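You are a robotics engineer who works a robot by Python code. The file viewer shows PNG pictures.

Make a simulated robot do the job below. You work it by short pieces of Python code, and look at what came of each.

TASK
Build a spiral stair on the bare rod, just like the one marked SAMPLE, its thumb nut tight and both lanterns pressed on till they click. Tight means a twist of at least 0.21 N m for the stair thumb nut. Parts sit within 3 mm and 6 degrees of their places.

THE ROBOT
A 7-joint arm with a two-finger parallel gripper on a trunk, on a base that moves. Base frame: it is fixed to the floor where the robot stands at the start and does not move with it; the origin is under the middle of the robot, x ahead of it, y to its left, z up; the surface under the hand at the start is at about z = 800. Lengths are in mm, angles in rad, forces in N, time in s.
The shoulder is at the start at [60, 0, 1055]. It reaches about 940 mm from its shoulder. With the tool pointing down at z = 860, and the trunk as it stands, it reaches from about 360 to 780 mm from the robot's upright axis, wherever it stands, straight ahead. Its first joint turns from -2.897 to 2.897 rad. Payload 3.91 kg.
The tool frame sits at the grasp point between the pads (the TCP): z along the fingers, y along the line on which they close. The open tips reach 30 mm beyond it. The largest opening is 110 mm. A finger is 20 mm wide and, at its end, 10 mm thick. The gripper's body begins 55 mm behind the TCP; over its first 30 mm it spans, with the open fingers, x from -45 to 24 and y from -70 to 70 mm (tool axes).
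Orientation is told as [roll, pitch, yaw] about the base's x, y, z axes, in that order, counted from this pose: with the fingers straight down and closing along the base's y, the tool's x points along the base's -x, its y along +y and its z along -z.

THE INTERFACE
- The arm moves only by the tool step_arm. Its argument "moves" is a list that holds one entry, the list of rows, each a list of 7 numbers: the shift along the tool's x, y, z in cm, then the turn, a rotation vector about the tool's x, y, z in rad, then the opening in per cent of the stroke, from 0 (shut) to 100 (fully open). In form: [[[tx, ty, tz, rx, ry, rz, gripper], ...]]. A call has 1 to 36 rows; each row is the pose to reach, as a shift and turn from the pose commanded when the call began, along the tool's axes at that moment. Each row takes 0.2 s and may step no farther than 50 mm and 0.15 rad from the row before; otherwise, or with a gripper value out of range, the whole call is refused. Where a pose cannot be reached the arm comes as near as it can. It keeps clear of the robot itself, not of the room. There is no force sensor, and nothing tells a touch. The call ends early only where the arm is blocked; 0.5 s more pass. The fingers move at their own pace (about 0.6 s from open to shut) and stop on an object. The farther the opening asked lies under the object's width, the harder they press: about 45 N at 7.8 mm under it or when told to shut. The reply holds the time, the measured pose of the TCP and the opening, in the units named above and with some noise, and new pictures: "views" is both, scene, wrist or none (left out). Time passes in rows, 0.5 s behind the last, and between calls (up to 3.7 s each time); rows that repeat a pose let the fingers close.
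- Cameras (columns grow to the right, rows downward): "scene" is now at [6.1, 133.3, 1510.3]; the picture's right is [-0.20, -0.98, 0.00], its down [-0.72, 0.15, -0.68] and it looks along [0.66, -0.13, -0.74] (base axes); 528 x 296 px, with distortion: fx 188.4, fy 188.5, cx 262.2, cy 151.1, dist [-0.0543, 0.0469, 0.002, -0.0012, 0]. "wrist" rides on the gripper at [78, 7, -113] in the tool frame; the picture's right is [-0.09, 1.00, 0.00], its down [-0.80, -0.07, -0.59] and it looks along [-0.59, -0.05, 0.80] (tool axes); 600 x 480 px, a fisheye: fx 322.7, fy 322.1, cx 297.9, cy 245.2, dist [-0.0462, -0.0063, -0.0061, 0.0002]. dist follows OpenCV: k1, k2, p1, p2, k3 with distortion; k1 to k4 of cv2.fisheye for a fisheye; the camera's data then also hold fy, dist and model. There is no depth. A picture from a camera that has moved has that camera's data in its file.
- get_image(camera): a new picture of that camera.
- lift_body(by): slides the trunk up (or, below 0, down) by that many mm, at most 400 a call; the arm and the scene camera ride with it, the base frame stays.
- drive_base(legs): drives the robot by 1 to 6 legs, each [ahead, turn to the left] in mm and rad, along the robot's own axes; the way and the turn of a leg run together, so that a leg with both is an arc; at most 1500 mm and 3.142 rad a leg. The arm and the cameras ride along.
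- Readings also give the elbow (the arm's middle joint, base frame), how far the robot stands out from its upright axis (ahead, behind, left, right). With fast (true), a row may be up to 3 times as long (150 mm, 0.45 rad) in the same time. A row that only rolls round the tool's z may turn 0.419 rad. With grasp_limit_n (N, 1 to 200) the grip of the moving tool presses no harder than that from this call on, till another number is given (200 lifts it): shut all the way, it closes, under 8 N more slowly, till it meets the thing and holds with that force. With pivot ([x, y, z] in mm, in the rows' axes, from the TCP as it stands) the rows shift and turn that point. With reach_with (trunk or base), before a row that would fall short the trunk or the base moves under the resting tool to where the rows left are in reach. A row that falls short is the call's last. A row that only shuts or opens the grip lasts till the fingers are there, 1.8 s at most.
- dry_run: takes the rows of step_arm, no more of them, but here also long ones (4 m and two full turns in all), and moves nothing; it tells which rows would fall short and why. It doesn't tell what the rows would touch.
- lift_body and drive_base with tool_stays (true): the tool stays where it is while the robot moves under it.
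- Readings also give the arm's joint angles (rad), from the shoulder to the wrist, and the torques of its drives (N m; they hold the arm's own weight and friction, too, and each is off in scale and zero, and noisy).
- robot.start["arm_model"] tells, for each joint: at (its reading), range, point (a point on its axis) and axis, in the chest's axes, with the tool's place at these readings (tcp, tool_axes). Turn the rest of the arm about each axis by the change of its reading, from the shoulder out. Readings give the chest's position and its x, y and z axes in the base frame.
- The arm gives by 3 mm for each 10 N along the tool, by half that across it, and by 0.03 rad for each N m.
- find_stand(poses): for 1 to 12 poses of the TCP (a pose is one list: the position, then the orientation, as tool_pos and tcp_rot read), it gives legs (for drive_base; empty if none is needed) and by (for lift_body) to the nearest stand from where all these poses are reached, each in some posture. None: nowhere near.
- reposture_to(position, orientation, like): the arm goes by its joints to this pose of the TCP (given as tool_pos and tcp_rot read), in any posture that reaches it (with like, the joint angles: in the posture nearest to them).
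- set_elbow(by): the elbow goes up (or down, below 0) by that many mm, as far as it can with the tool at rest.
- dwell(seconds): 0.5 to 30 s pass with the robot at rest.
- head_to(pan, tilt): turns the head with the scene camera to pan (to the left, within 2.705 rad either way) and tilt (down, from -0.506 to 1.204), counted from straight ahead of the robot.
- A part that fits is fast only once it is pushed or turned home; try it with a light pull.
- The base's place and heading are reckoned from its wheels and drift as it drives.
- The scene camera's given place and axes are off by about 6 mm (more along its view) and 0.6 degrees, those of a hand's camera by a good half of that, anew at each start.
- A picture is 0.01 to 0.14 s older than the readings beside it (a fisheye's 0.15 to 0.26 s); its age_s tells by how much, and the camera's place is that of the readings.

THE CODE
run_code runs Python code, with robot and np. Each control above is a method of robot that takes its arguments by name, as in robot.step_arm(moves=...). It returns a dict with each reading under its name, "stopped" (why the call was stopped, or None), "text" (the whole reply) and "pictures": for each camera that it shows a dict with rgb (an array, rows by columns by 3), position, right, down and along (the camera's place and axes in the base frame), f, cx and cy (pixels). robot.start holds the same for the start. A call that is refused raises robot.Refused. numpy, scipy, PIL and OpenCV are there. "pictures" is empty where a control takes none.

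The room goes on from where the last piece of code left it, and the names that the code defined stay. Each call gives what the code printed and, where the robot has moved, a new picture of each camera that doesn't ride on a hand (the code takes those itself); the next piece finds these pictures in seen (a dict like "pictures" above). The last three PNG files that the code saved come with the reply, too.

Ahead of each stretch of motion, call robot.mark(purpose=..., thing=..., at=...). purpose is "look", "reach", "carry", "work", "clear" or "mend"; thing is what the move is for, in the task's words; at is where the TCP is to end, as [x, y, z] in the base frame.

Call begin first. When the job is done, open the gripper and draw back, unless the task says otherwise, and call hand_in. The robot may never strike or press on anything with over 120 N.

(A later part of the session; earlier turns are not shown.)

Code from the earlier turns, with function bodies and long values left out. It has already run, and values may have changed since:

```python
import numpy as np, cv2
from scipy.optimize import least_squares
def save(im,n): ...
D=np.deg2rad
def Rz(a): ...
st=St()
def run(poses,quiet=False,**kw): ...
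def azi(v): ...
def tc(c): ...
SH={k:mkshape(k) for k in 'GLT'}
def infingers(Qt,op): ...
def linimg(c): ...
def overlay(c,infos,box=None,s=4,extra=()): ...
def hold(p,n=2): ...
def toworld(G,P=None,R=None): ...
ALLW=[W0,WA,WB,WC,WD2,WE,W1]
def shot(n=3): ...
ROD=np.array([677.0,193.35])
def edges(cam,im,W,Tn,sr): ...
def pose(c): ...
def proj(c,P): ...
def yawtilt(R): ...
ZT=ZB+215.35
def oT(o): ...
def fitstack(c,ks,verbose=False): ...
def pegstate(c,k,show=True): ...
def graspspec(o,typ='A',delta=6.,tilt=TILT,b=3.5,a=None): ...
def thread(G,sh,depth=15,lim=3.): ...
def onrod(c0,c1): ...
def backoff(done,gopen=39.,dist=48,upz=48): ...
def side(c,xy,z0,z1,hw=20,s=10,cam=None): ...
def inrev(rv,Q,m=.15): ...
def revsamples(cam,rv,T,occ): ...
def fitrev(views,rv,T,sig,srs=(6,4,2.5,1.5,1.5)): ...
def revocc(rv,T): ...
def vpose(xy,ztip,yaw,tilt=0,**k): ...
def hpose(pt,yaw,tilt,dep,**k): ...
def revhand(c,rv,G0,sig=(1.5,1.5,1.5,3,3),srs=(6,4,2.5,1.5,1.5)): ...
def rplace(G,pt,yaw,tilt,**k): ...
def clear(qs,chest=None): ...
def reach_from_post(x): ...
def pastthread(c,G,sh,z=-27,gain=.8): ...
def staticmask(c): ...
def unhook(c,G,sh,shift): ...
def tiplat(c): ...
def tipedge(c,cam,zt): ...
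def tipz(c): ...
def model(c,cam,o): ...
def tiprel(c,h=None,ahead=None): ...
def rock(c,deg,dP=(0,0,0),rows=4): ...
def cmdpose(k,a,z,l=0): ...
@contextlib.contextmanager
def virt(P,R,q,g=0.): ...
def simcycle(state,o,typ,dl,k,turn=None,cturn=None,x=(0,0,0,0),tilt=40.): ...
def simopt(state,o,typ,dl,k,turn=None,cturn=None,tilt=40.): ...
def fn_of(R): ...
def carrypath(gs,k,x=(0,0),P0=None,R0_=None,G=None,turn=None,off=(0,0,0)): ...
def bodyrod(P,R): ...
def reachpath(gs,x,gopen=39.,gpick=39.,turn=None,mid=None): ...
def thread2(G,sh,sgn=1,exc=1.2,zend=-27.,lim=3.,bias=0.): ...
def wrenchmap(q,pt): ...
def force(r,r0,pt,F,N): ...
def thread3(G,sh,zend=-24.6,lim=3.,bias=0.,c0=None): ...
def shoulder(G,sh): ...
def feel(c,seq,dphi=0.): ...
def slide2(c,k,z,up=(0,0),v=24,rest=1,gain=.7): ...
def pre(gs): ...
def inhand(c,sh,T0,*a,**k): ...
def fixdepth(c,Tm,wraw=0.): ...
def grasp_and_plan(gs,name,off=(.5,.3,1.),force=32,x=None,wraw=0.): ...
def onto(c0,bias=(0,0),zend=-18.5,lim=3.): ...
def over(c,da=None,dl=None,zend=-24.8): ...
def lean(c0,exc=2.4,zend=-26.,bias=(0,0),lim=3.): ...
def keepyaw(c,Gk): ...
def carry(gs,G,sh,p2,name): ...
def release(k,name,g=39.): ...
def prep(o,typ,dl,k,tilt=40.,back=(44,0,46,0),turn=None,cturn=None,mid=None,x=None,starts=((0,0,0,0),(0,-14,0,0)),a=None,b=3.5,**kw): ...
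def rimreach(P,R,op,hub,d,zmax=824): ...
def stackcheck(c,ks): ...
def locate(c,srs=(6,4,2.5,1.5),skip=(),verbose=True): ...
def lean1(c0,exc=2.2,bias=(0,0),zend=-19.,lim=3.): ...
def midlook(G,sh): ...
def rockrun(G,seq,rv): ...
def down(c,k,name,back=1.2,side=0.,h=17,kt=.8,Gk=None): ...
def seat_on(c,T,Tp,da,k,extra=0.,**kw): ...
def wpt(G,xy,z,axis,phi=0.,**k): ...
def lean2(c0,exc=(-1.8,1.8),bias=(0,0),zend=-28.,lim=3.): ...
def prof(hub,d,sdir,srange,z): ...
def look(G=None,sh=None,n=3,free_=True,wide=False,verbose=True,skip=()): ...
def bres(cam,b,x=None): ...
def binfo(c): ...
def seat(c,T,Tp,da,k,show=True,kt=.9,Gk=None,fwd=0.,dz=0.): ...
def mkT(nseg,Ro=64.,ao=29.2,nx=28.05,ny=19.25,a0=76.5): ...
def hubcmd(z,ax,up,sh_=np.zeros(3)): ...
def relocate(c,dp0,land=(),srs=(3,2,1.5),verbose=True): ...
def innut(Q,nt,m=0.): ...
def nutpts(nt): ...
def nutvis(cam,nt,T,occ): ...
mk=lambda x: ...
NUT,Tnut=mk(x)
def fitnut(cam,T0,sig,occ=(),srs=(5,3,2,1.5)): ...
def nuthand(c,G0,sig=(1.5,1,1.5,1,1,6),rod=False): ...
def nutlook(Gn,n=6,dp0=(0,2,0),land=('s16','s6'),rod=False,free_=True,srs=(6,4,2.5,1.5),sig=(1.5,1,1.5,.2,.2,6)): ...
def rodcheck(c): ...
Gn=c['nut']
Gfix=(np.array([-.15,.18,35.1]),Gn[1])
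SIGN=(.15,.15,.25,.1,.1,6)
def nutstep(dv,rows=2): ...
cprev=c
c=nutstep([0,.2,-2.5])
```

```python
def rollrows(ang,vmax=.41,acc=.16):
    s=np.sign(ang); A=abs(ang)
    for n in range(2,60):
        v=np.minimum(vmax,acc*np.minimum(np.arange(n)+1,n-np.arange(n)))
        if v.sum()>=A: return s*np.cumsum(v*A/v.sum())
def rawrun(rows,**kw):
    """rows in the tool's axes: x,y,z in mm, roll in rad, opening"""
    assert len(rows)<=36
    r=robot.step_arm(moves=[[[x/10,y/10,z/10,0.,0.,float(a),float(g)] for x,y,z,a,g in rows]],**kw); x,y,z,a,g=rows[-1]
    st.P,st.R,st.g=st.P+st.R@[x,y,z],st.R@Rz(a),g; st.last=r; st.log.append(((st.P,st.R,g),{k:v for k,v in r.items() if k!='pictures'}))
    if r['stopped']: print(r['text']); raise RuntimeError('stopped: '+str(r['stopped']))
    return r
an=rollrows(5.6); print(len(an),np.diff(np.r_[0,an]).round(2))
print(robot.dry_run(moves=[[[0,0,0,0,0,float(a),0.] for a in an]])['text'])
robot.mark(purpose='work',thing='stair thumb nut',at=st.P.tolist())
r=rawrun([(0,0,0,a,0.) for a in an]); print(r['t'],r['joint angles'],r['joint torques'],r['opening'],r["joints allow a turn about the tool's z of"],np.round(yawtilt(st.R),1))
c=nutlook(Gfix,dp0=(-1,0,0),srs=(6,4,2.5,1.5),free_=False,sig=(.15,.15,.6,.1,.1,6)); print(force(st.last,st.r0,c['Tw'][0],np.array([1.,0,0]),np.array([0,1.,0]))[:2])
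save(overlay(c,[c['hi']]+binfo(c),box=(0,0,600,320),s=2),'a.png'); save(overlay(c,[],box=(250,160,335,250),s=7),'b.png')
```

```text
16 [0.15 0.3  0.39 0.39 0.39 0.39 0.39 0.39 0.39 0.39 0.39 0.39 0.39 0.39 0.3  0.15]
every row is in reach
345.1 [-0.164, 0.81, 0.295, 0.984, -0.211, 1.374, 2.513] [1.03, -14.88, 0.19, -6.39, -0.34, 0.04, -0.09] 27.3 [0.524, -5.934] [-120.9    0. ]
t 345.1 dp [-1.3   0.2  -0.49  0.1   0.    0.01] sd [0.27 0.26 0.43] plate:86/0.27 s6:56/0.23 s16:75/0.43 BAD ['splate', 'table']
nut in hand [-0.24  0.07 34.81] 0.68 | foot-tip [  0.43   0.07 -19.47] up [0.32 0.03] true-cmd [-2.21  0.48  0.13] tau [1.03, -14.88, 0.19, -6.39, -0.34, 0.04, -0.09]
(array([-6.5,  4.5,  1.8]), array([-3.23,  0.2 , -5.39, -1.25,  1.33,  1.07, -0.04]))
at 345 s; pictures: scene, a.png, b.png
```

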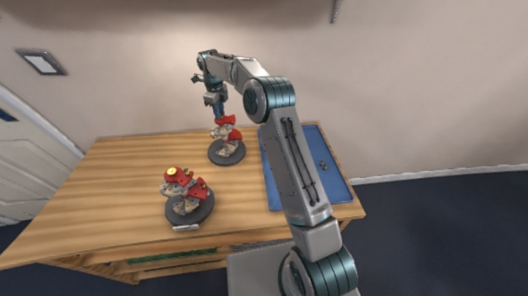

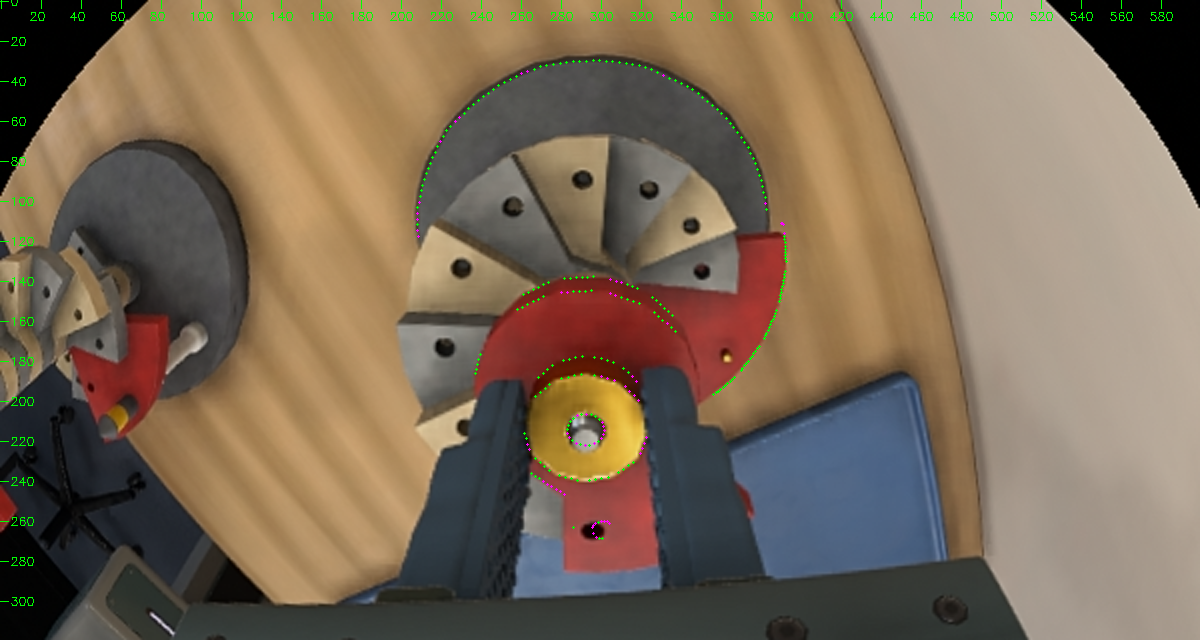

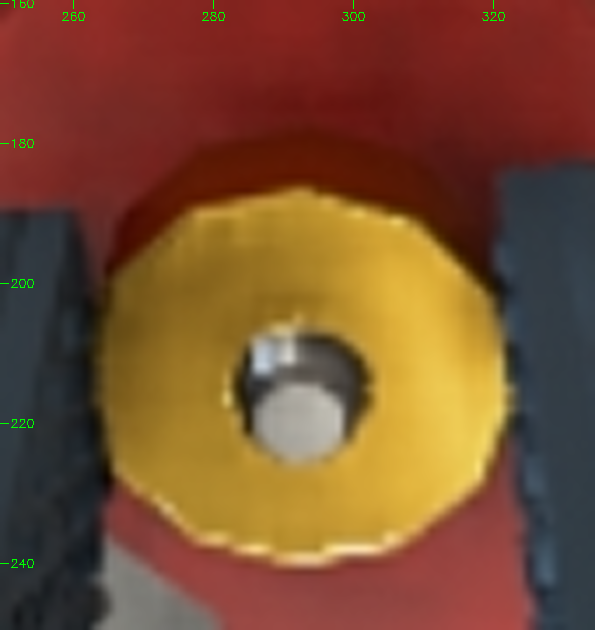

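```python
def nutfit2(c,G0=None,zs=.6):
    G0=Gfix if G0 is None else G0; best=None; op=c['open']
    for a0 in (-10,0,10):
        occ=[lambda W:infingers(W,op+2.5),lambda W:(np.hypot(W[...,0]-G0[0][0],W[...,1]-G0[0][1])<5.6)&(W[...,2]>G0[0][2]-24)&(W[...,2]<G0[0][2]-15.3)]
        Gk,i=fitnut(tc(c),(G0[0],G0[1]@Rz(D(a0))),(.6,.4,zs,.15,.15,8),occ,srs=(3,2,1.5)); sc=i['ok'].sum()-20*i['mad']
        if best is None or sc>best[0]: best=(sc,Gk,i)
    return best[1:]
def protr(c,Gk,h0):
    cam=tc(c); im=linimg(c); aa=np.arange(0,360,12.); Ee=np.c_[np.cos(D(aa)),np.sin(D(aa)),0*aa]@Gk[1].T; Tn=np.cross(Gk[1][:,2],Ee); best=None
    ctr=lambda x:Gk[0]+Gk[1][:,2]*(NUT['top']+x[0])+np.array([0,x[1],0])
    for hs in (h0-1.5,h0,h0+1.5):
        x=np.array([hs,0,2.85])
        for sr in (2,1.5,1.2):
            e,nn,wt=edges(cam,im,ctr(x)+x[2]*Ee,Tn,sr); s=least_squares(lambda x:np.r_[((proj(cam,ctr(x)+x[2]*Ee)-e)*nn).sum(1)*wt,(x[2]-2.85)*6,x[1]],x,loss='soft_l1',f_scale=.3); x=s.x
        sc=(wt*(np.abs(s.fun[:-2])<.35)).sum()
        if best is None or sc>best[0]: best=(sc,x,proj(cam,ctr(x)+x[2]*Ee))
    return best[1],best[2]
def nutyaw(Gk): return (azi(Gk[1][:,0])+15)%30-15
ims=[]
for cc,h0 in (([k_ for k_ in ALLW if abs(k_['t']-341.5)<.1][-1],2.5),(c,4)):
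    Gk,i=nutfit2(cc); x,uv=protr(cc,Gk,h0); print(cc['t'],Gk[0].round(2),'turn in hand %.1f'%nutyaw(Gk),i['inl'],'tip above nut',x.round(2))
    ims.append(np.array(overlay(cc,[i],box=(250,160,335,250),s=7,extra=list(uv))))
save(np.hstack(ims),'b.png'); print('at the grip %.1f'%nutyaw(Gfix))
```

```text
341.5 [-0.33  0.2  34.95] turn in hand 7.1 0.96 tip above nut [3.9  0.02 2.91]
345.1 [-0.46 -0.06 35.19] turn in hand 6.9 0.87 tip above nut [4.81 0.14 2.87]
at the grip 12.8
at 345 s; pictures: b.png
```

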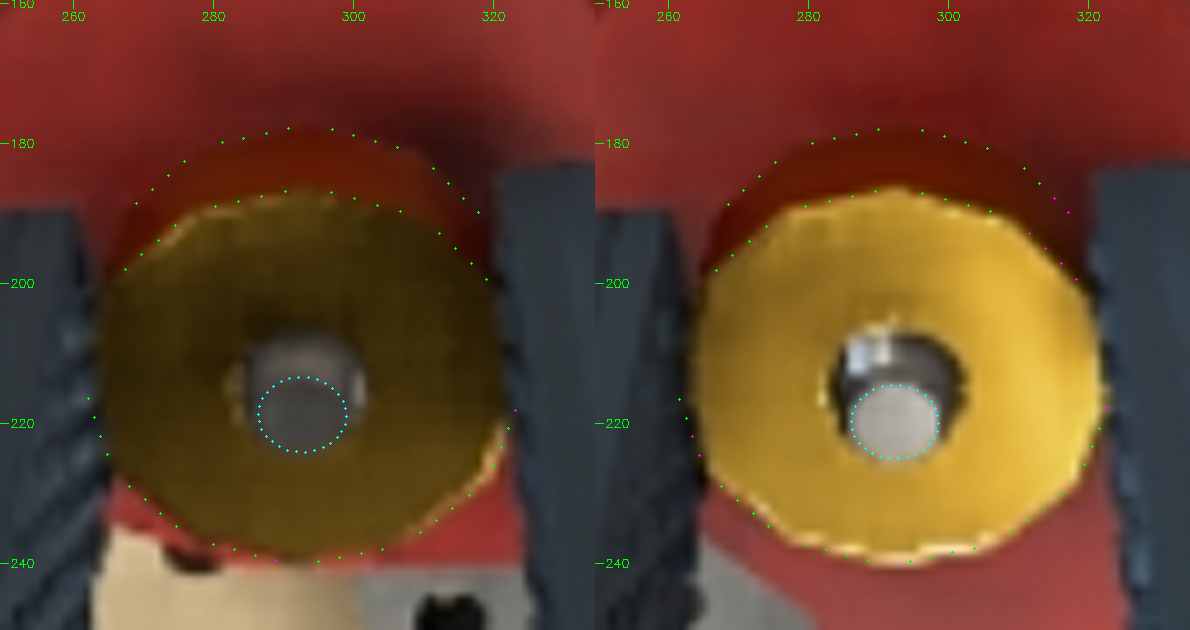

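```python
print(st.P, yawtilt(st.R), st.g)
print({k:v for k,v in st.last.items() if k not in ('pictures','text')})
```

```text
[ 678.51983836  193.7151159  1051.94174147] (np.float64(-120.856365273261), np.float64(4.86078654357043e-16)) 0.0
{'stopped': None, 't': 345.1, 'tool_pos': [678.3, 194.3, 1052.3], 'tcp_rot': [-0.003, 0.001, -2.103], 'opening': 27.3, 'joint angles': [-0.164, 0.81, 0.295, 0.984, -0.211, 1.374, 2.513], 'joint torques': [1.03, -14.88, 0.19, -6.39, -0.34, 0.04, -0.09], 'elbow': [357.0, 59.0, 1289.2], "joints allow a turn about the tool's z of": [0.524, -5.934], 'trunk travel left (down, up)': [-500.0, 110.0], 'robot x, y, heading': [1.2, 0.5, -0.0], 'stands out': [747.0, 250.0, 284.0, 258.0], 'chest position': [-0.4, 1.6, 1054.1], 'chest axes': [[1.0, 0.0002, 0.0003], [-0.0002, 1.0, -0.0004], [-0.0003, 0.0004, 1.0]], 'head pan, tilt': [-0.201, 0.826]}
at 345 s; pictures: none, as the robot has not moved
```

```python
for l in st.log[-6:]:
    print(l[0][0].round(2), np.round(yawtilt(l[0][1]),1), l[0][2], l[1]['t'], l[1]['tool_pos'], l[1]['opening'], l[1]['joint angles'], l[1]['joint torques'])
c=shot(4)
from PIL import Image
Image.fromarray(c['rgb']).resize((1200,960),Image.BICUBIC).save('w.png')
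print(Gfix)
print(NUT.keys())
```

```text
[ 679.12  193.82 1068.94] [-160.   -0.] 0.0 337.8 [679.0, 194.5, 1068.5] 28.1 [0.147, 1.044, 1.22, 0.949, -0.949, 1.62, -2.766] [0.32, -16.62, 8.87, -3.93, -0.02, -0.01, -0.04]
[ 678.82  193.82 1064.94] [-160.   -0.] 0.0 338.9 [678.4, 194.2, 1064.2] 28.1 [0.15, 1.047, 1.218, 0.96, -0.951, 1.609, -2.763] [-0.2, -16.23, 8.88, -4.15, 0.0, -0.02, -0.05]
[ 678.52  193.52 1059.44] [-160.   -0.] 0.0 340.0 [678.8, 193.7, 1058.2] 27.3 [0.155, 1.051, 1.215, 0.972, -0.951, 1.597, -2.759] [-0.45, -16.14, 9.13, -4.2, -0.04, 0.05, -0.07]
[ 678.52  193.52 1054.44] [-160.   -0.] 0.0 340.7 [679.2, 193.5, 1054.2] 27.4 [0.161, 1.054, 1.213, 0.986, -0.951, 1.585, -2.756] [0.68, -15.4, 7.56, -4.24, -0.29, 0.47, -0.1]
[ 678.52  193.72 1051.94] [-160.   -0.] 0.0 341.5 [679.1, 193.5, 1054.2] 27.3 [0.161, 1.054, 1.213, 0.986, -0.951, 1.585, -2.756] [0.44, -13.52, 6.09, -2.9, -0.09, 0.31, -0.01]
[ 678.52  193.72 1051.94] [-120.9    0. ] 0.0 345.1 [678.3, 194.3, 1052.3] 27.3 [-0.164, 0.81, 0.295, 0.984, -0.211, 1.374, 2.513] [1.03, -14.88, 0.19, -6.39, -0.34, 0.04, -0.09]
(array([-0.15,  0.18, 35.1 ]), array([[ 0.95529072, -0.29557934,  0.00724488],
       [-0.29559855, -0.95531071,  0.00171741],
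       [ 0.00641348, -0.0037822 , -0.99997228]]))
dict_keys(['R', 'top', 'bot', 'rh', 'rc'])
at 345 s; pictures: w.png
```

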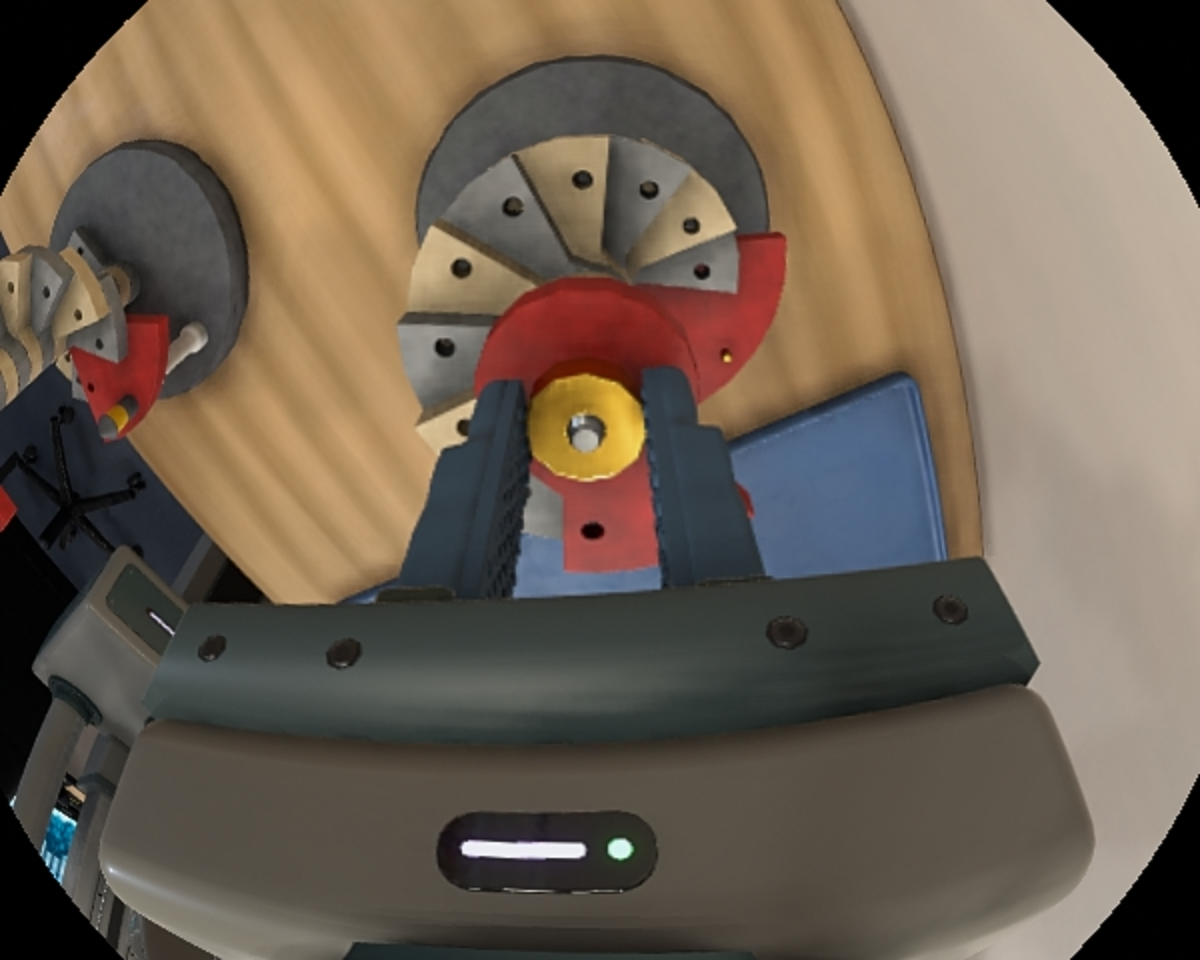

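```python
Gk,i=nutfit2(c); x,uv=protr(c,Gk,4.8); print(Gk[0].round(2),nutyaw(Gk),x.round(2))
robot.mark(purpose='work',thing='stair thumb nut',at=[678.5,193.7,1050.8])
def rollback(ang,dz,g=38):
    rows=[(0,0,0,0,g),(0,0,dz,0,g)]+[(0,0,dz,a,g) for a in rollrows(-ang)]
    return rawrun(rows)
r=rollback(5.62,1.2)
print(r['t'],r['tool_pos'],r['tcp_rot'],r['opening'],r['joint angles'],r['joint torques'],r["joints allow a turn about the tool's z of"])
c=shot(4)
Image.fromarray(c['rgb']).resize((1200,960),Image.BICUBIC).save('w.png')
Gk,i=nutfit2(c,zs=1.2); x,uv=protr(c,Gk,4.8); print(Gk[0].round(2),nutyaw(Gk),x.round(2),i['inl'])
```

```text
[-0.5  -0.12 35.21] 6.922304483376539 [4.77 0.19 2.87]
349.3 [680.2, 193.9, 1049.4] [0.004, -0.002, -2.77] 41.9 [0.159, 1.068, 1.222, 0.986, -0.969, 1.59, -2.772] [-0.58, -15.87, 9.19, -3.98, -0.02, 0.2, -0.01] [6.283, -0.175]
[ 0.34 -0.15 35.23] 0.2976153868998317 [ 4.67 -0.25  2.68] 0.59
at 349 s; pictures: scene, w.png
```

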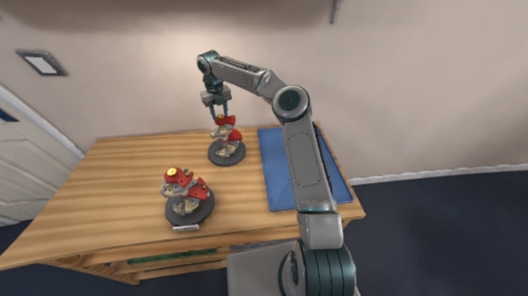

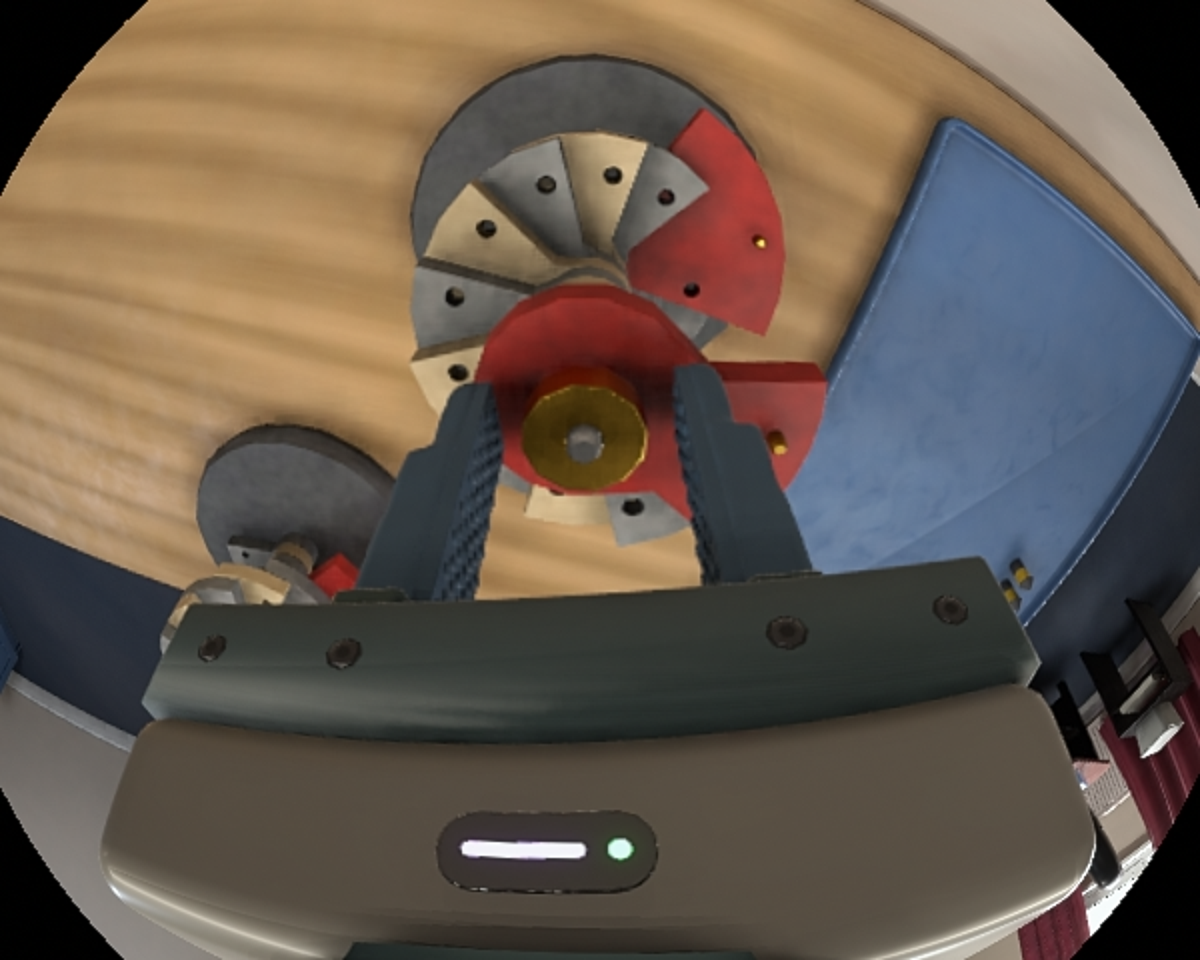

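```python
G0=(np.array([-2.,0,32.4]),Gfix[1])
Gk,i=nutfit2(c,G0,zs=1.0); x,uv=protr(c,Gk,4.8); print(Gk[0].round(2),nutyaw(Gk),x.round(2),i['inl'],i['n'])
c['free']=True; c['held']=((Gk[0]+Gk[1]@[0,0,3.4],Gk[1]),SH['N']); relocate(c,(-2,0,0),('s16','s6'),srs=(4,3,2,1.5)); P,R=pose(c)
Tw=toworld(Gk,P,R); print('foot-tip',(Tw[0]-np.r_[ROD,ZT]).round(2),'true-cmd',(P-st.P).round(2),'true-meas',(P-c['tcp']).round(2))
print('rod in tool',(R.T@(np.r_[ROD,ZT]-P)).round(2))
im=Image.fromarray(c['rgb']).crop((240,170,350,260)).resize((1100,900),Image.BICUBIC)
from PIL import ImageDraw
d=ImageDraw.Draw(im)
for p in np.r_[i['uv'],uv]: u,v=(p[0]+.5-240)*10,(p[1]+.5-170)*10; d.ellipse([u-2,v-2,u+2,v+2],fill='cyan')
im.save('w.png')
```

```text
[-1.38 -0.43 31.85] -3.81708830930204 [4.91 0.09 2.88] 0.93 58
t 349.3 dp [-1.11  0.38 -0.96 -0.04 -0.01  0.03] sd [0.44 0.44 0.62] plate:77/0.22 table:80/0.44 s6:116/0.54 BAD ['splate', 's16']
foot-tip [  0.3   -0.19 -19.11] true-cmd [-0.98  0.37 -1.28] true-meas [-2.66  0.18  0.06]
rod in tool [-1.63 -0.65 12.73]
at 349 s; pictures: w.png
```

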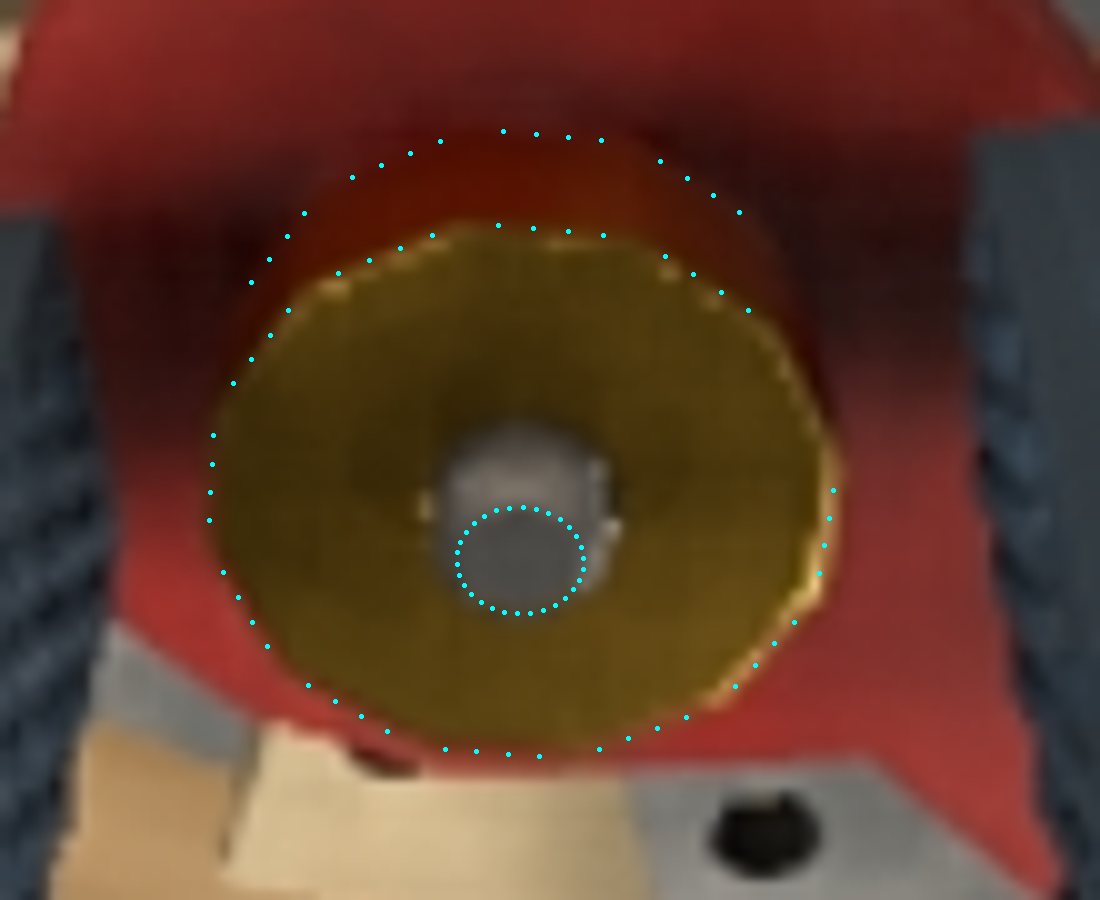

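```python
r=rawrun([(-1.1,-.3,0,0,33),(-1.1,-.3,0,0,33),(-1.1,-.3,0,0,0)],grasp_limit_n=20)
print(r['t'],r['tool_pos'],r['opening'],r['joint torques'],r["joints allow a turn about the tool's z of"])
c=shot(4); Gk,i=nutfit2(c,(np.array([-.5,0,32.]),Gfix[1]),zs=.6); x,uv=protr(c,Gk,4.8); print(Gk[0].round(2),nutyaw(Gk),x.round(2),i['inl'],i['n'])
st.Gk=Gk
if np.hypot(*Gk[0][:2])<1.1:
    r=rawrun([(0,0,0,a,0) for a in rollrows(5.9)])
    print(r['t'],r['tool_pos'],r['opening'],r['joint angles'],r['joint torques'],r["joints allow a turn about the tool's z of"])
    c=shot(4); Gk,i=nutfit2(c,st.Gk,zs=.6); x,uv=protr(c,Gk,6); print(Gk[0].round(2),nutyaw(Gk),x.round(2),i['inl'],i['n'])
Image.fromarray(c['rgb']).resize((1200,960),Image.BICUBIC).save('w.png')
```

```text
350.7 [679.7, 194.3, 1048.9] 27.8 [-0.7, -16.2, 9.33, -3.13, 0.3, 0.42, -0.01] [6.283, -0.175]
[-0.41  0.14 31.94] -1.6904579719229567 [ 5.03 -0.05  2.91] 0.89 57
354.6 [677.0, 195.0, 1050.1] 27.0 [-0.188, 0.806, 0.243, 0.995, -0.176, 1.36, 2.786] [0.52, -17.17, 0.68, -7.24, -0.41, 0.53, -0.04] [0.349, -6.109]
[-0.29 -0.01 31.74] -8.471097884327714 [5.86 0.15 2.86] 0.86 65
at 355 s; pictures: scene, w.png
```

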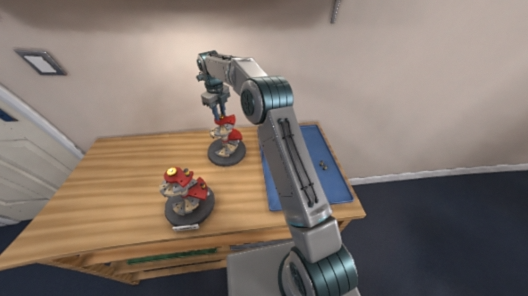

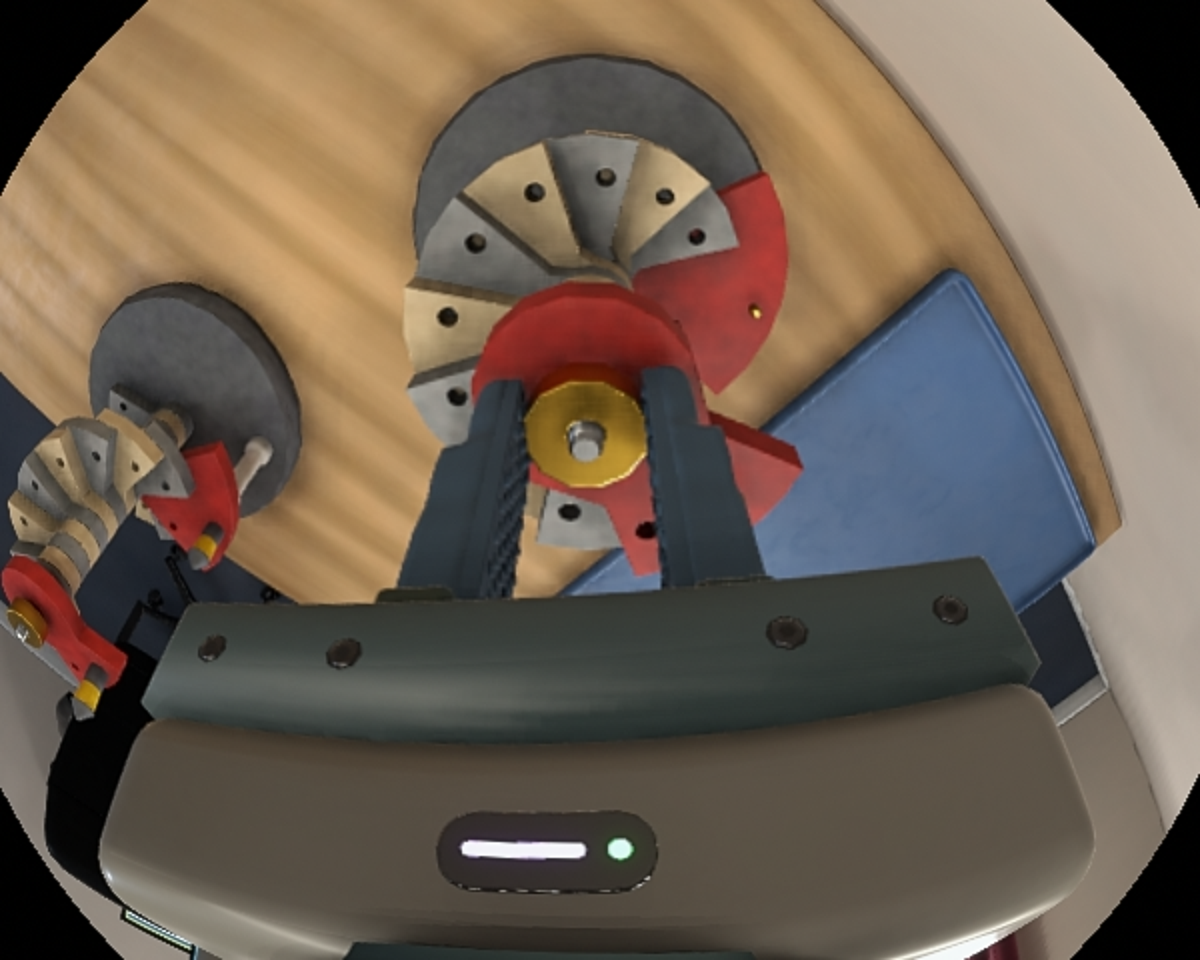

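```python
def meas(G0,h0,zs=.8):
    c=shot(4); Gk,i=nutfit2(c,(np.array(G0,float),Gfix[1]),zs=zs); Gk,i=nutfit2(c,(Gk[0],Gfix[1]),zs=zs); x,uv=protr(c,Gk,h0); c['nut']=Gk; c['prot']=x; r=st.last
    print('t',r['t'],'tcp',r['tool_pos'],'op',r['opening'],'tau',r['joint torques'],'roll',r["joints allow a turn about the tool's z of"],'| nut',Gk[0].round(2),'yaw %.1f'%nutyaw(Gk),'prot',x.round(2),i['inl'],i['n']); return c
robot.mark(purpose='work',thing='stair thumb nut',at=[677.4,193.6,1050.0])
r=rollback(5.9,.7)
c=meas([-.4,0,32.5],5.9)
e=c['nut'][0]
if abs(e[0])<1.0 and abs(e[1])<1.2:
    r=rawrun([(0,0,0,0,0)]+[(0,0,0,a,0) for a in rollrows(5.9)],grasp_limit_n=20)
    c=meas([e[0],0,e[2]],7)
Image.fromarray(c['rgb']).resize((1200,960),Image.BICUBIC).save('w.png')
```

```text
t 359.1 tcp [678.9, 193.6, 1049.8] op 42.4 tau [-0.8, -16.15, 9.09, -3.73, -0.05, -0.05, -0.14] roll [6.283, -0.175] | nut [ 0.45 -0.03 33.04] yaw -0.4 prot [6.24 0.1  2.84] 0.95 60
t 364.0 tcp [677.8, 194.9, 1049.3] op 29.4 tau [-0.21, -17.34, 1.67, -7.17, -0.03, -0.34, -0.01] roll [0.349, -6.109] | nut [ 0.15  0.17 32.94] yaw -0.5 prot [ 7.14 -0.05  2.87] 0.81 59
at 364 s; pictures: scene, w.png
```

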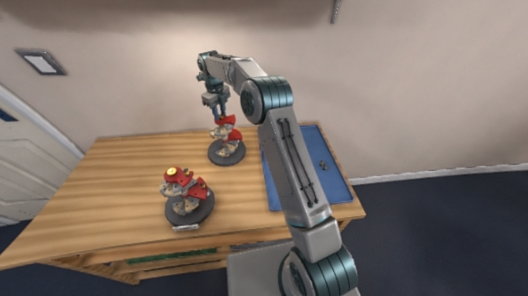

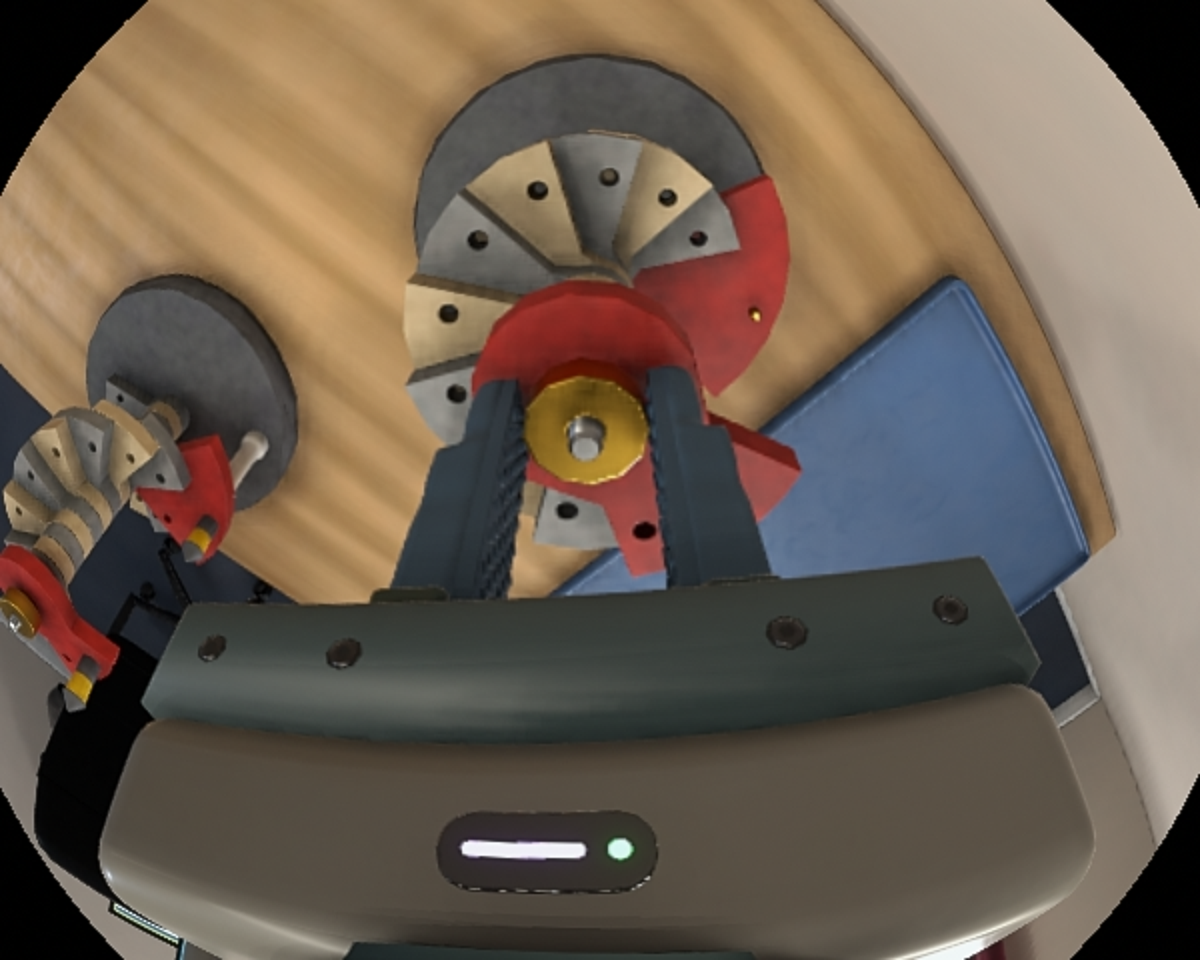

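```python
g_=robot.get_image(camera='wrist'); print([k for k in g_])
robot.mark(purpose='work',thing='stair thumb nut',at=[677.4,193.6,1049.1])
r=rollback(6.02,.9)
c=meas([.3,0,32.3],7.2)
e=c['nut'][0]
if abs(e[0])<1.0 and abs(e[1])<1.2:
    r=rawrun([(0,0,0,0,0),(0,0,0,0,0)]+[(0,0,0,a,0) for a in rollrows(3.4)],grasp_limit_n=17)
    c=meas([e[0],0,e[2]],7.8)
Image.fromarray(c['rgb']).resize((1200,960),Image.BICUBIC).save('w.png')
```

```text
['stopped', 'text', 'taken', 'pictures']
t 368.6 tcp [677.8, 193.3, 1049.3] op 42.2 tau [0.22, -16.5, 9.62, -3.86, 0.05, 0.03, -0.13] roll [6.283, -0.175] | nut [ 0.5  -0.18 32.37] yaw -14.4 prot [7.2  0.25 3.  ] 0.98 60
t 372.8 tcp [676.0, 191.9, 1048.5] op 27.5 tau [-1.22, -16.57, 6.61, -7.01, 0.0, -0.95, -0.04] roll [2.967, -3.491] | nut [ 0.75  0.2  32.3 ] yaw 7.3 prot [8.24 0.04 2.91] 0.91 55
at 373 s; pictures: scene, w.png
```

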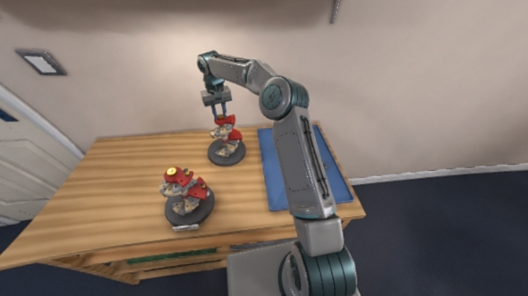

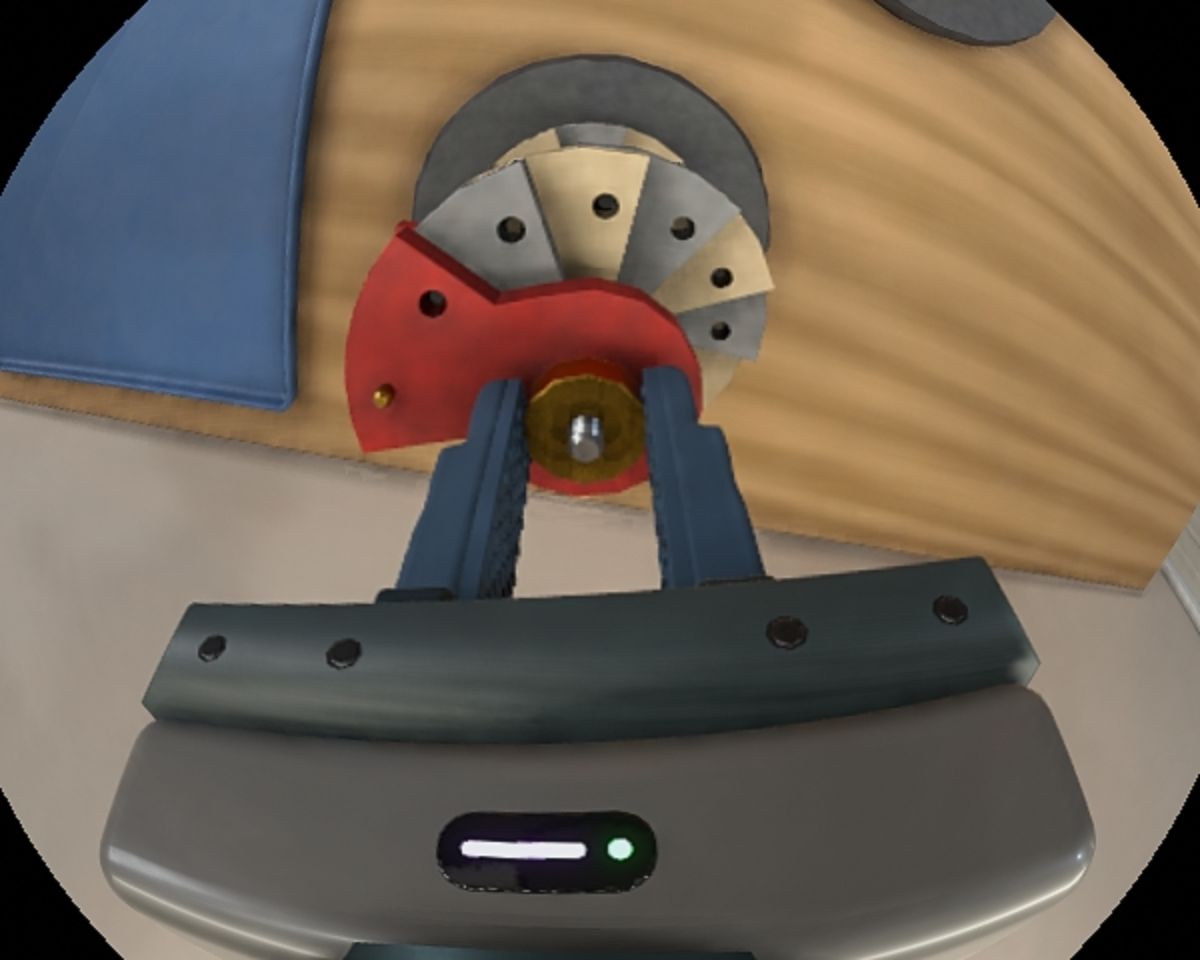

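```python
r=rawrun([(0,0,0,a,0) for a in rollrows(1.0,vmax=.25,acc=.12)])
c=meas([.6,0,32.3],8.2)
Image.fromarray(c['rgb']).crop((150,100,450,300)).resize((1200,800),Image.BICUBIC).save('w.png')
```

```text
t 374.4 tcp [676.8, 193.9, 1047.0] op 27.5 tau [-0.46, -18.04, 4.48, -7.51, -0.13, -0.63, -0.04] roll [1.92, -4.538] | nut [ 0.62  0.23 32.52] yaw 8.0 prot [ 8.3  -0.07  2.88] 0.96 55
at 374 s; pictures: scene, w.png
```

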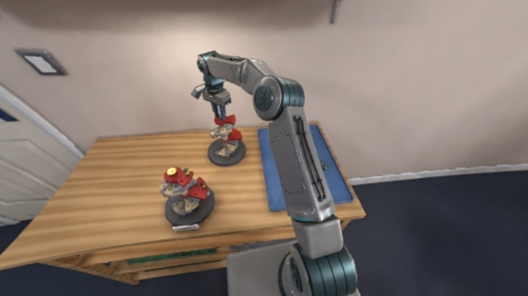

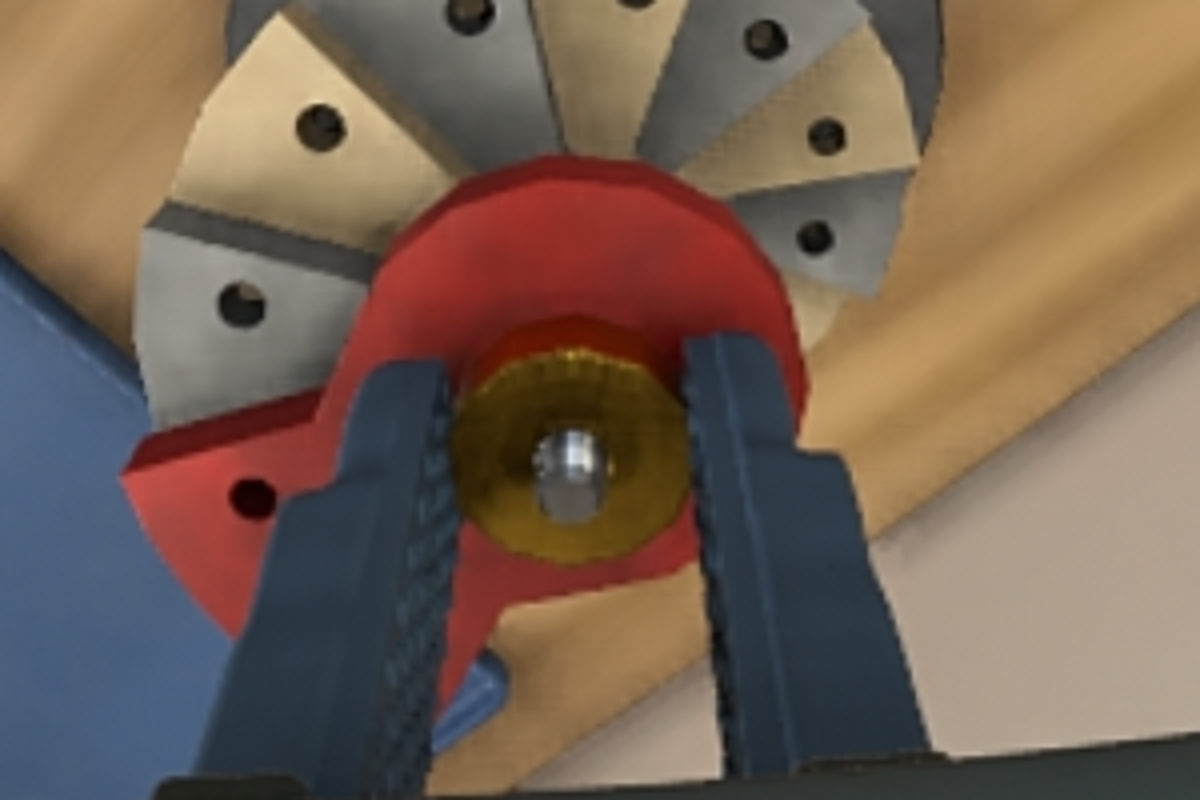

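```python
r=rawrun([(0,0,0,a,0) for a in rollrows(.8,vmax=.2,acc=.12)])
c=meas([.6,0,32.5],8.3)
Image.fromarray(c['rgb']).crop((150,100,450,300)).resize((1200,800),Image.BICUBIC).save('w.png'); print(r['tcp_rot'],yawtilt(st.R))
```

```text
t 375.7 tcp [676.0, 195.0, 1047.6] op 27.5 tau [1.06, -17.34, 1.9, -7.54, -0.51, -0.57, 0.0] roll [1.047, -5.411] | nut [ 0.03 -0.39 33.77] yaw 12.7 prot [8.26 0.48 2.89] 0.79 58
[-0.001, 0.004, -1.566] (np.float64(-89.91664433619654), np.float64(1.598173361915321e-14))
at 376 s; pictures: scene, w.png
```

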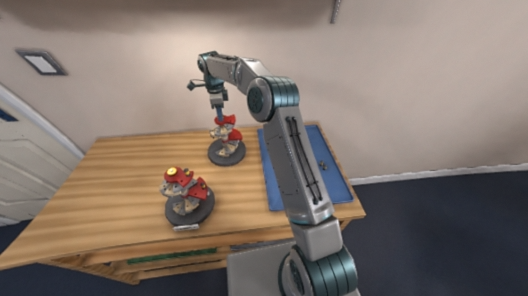

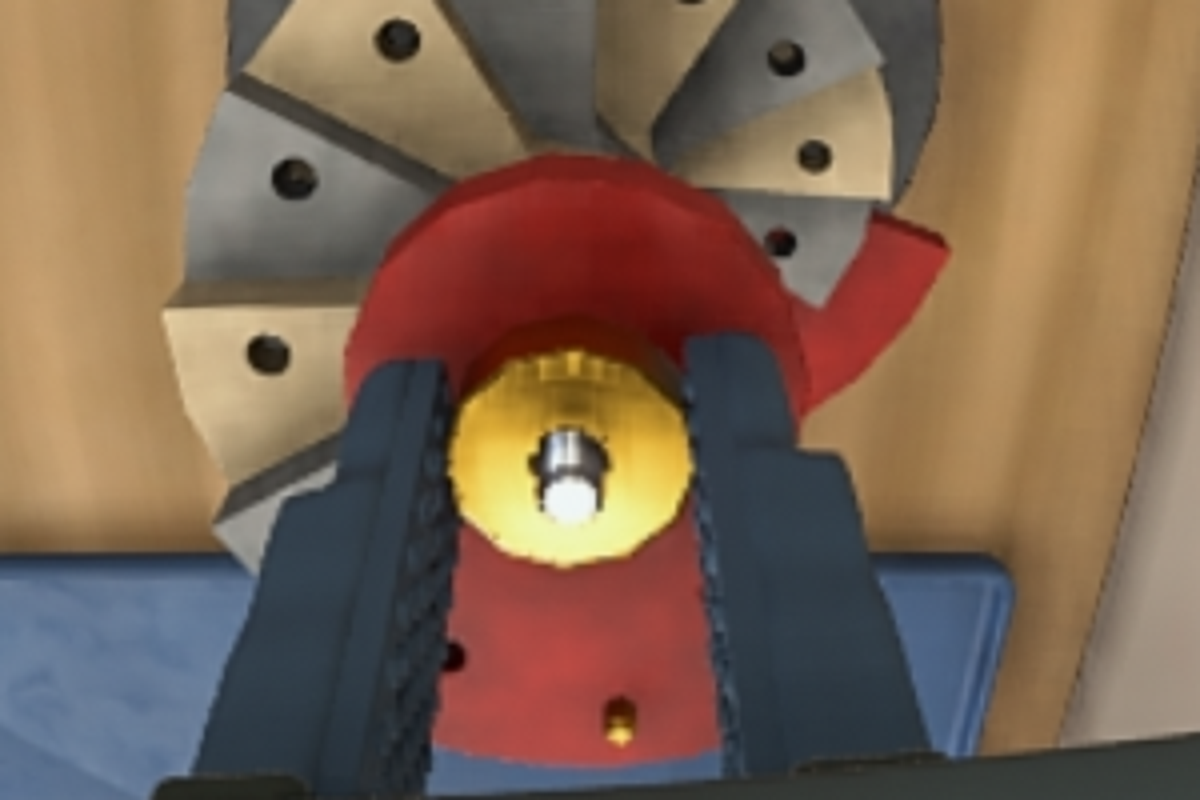

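```python
r=rawrun([(0,0,0,a,0) for a in rollrows(.8,vmax=.2,acc=.12)])
c=meas([.6,0,32.5],8.5,zs=.3)
Image.fromarray(c['rgb']).crop((150,100,450,300)).resize((1200,800),Image.BICUBIC).save('w.png'); print(r['tcp_rot'],yawtilt(st.R))
```

```text
t 377.1 tcp [676.5, 194.8, 1047.5] op 27.5 tau [-0.42, -17.41, 1.33, -7.61, 0.01, -0.23, 0.01] roll [0.349, -6.109] | nut [ 0.6   0.13 32.71] yaw 6.1 prot [8.32 0.03 2.84] 0.78 54
[-0.001, 0.003, -2.364] (np.float64(-135.75326794666245), np.float64(-7.313048447662185e-15))
at 377 s; pictures: scene, w.png
```

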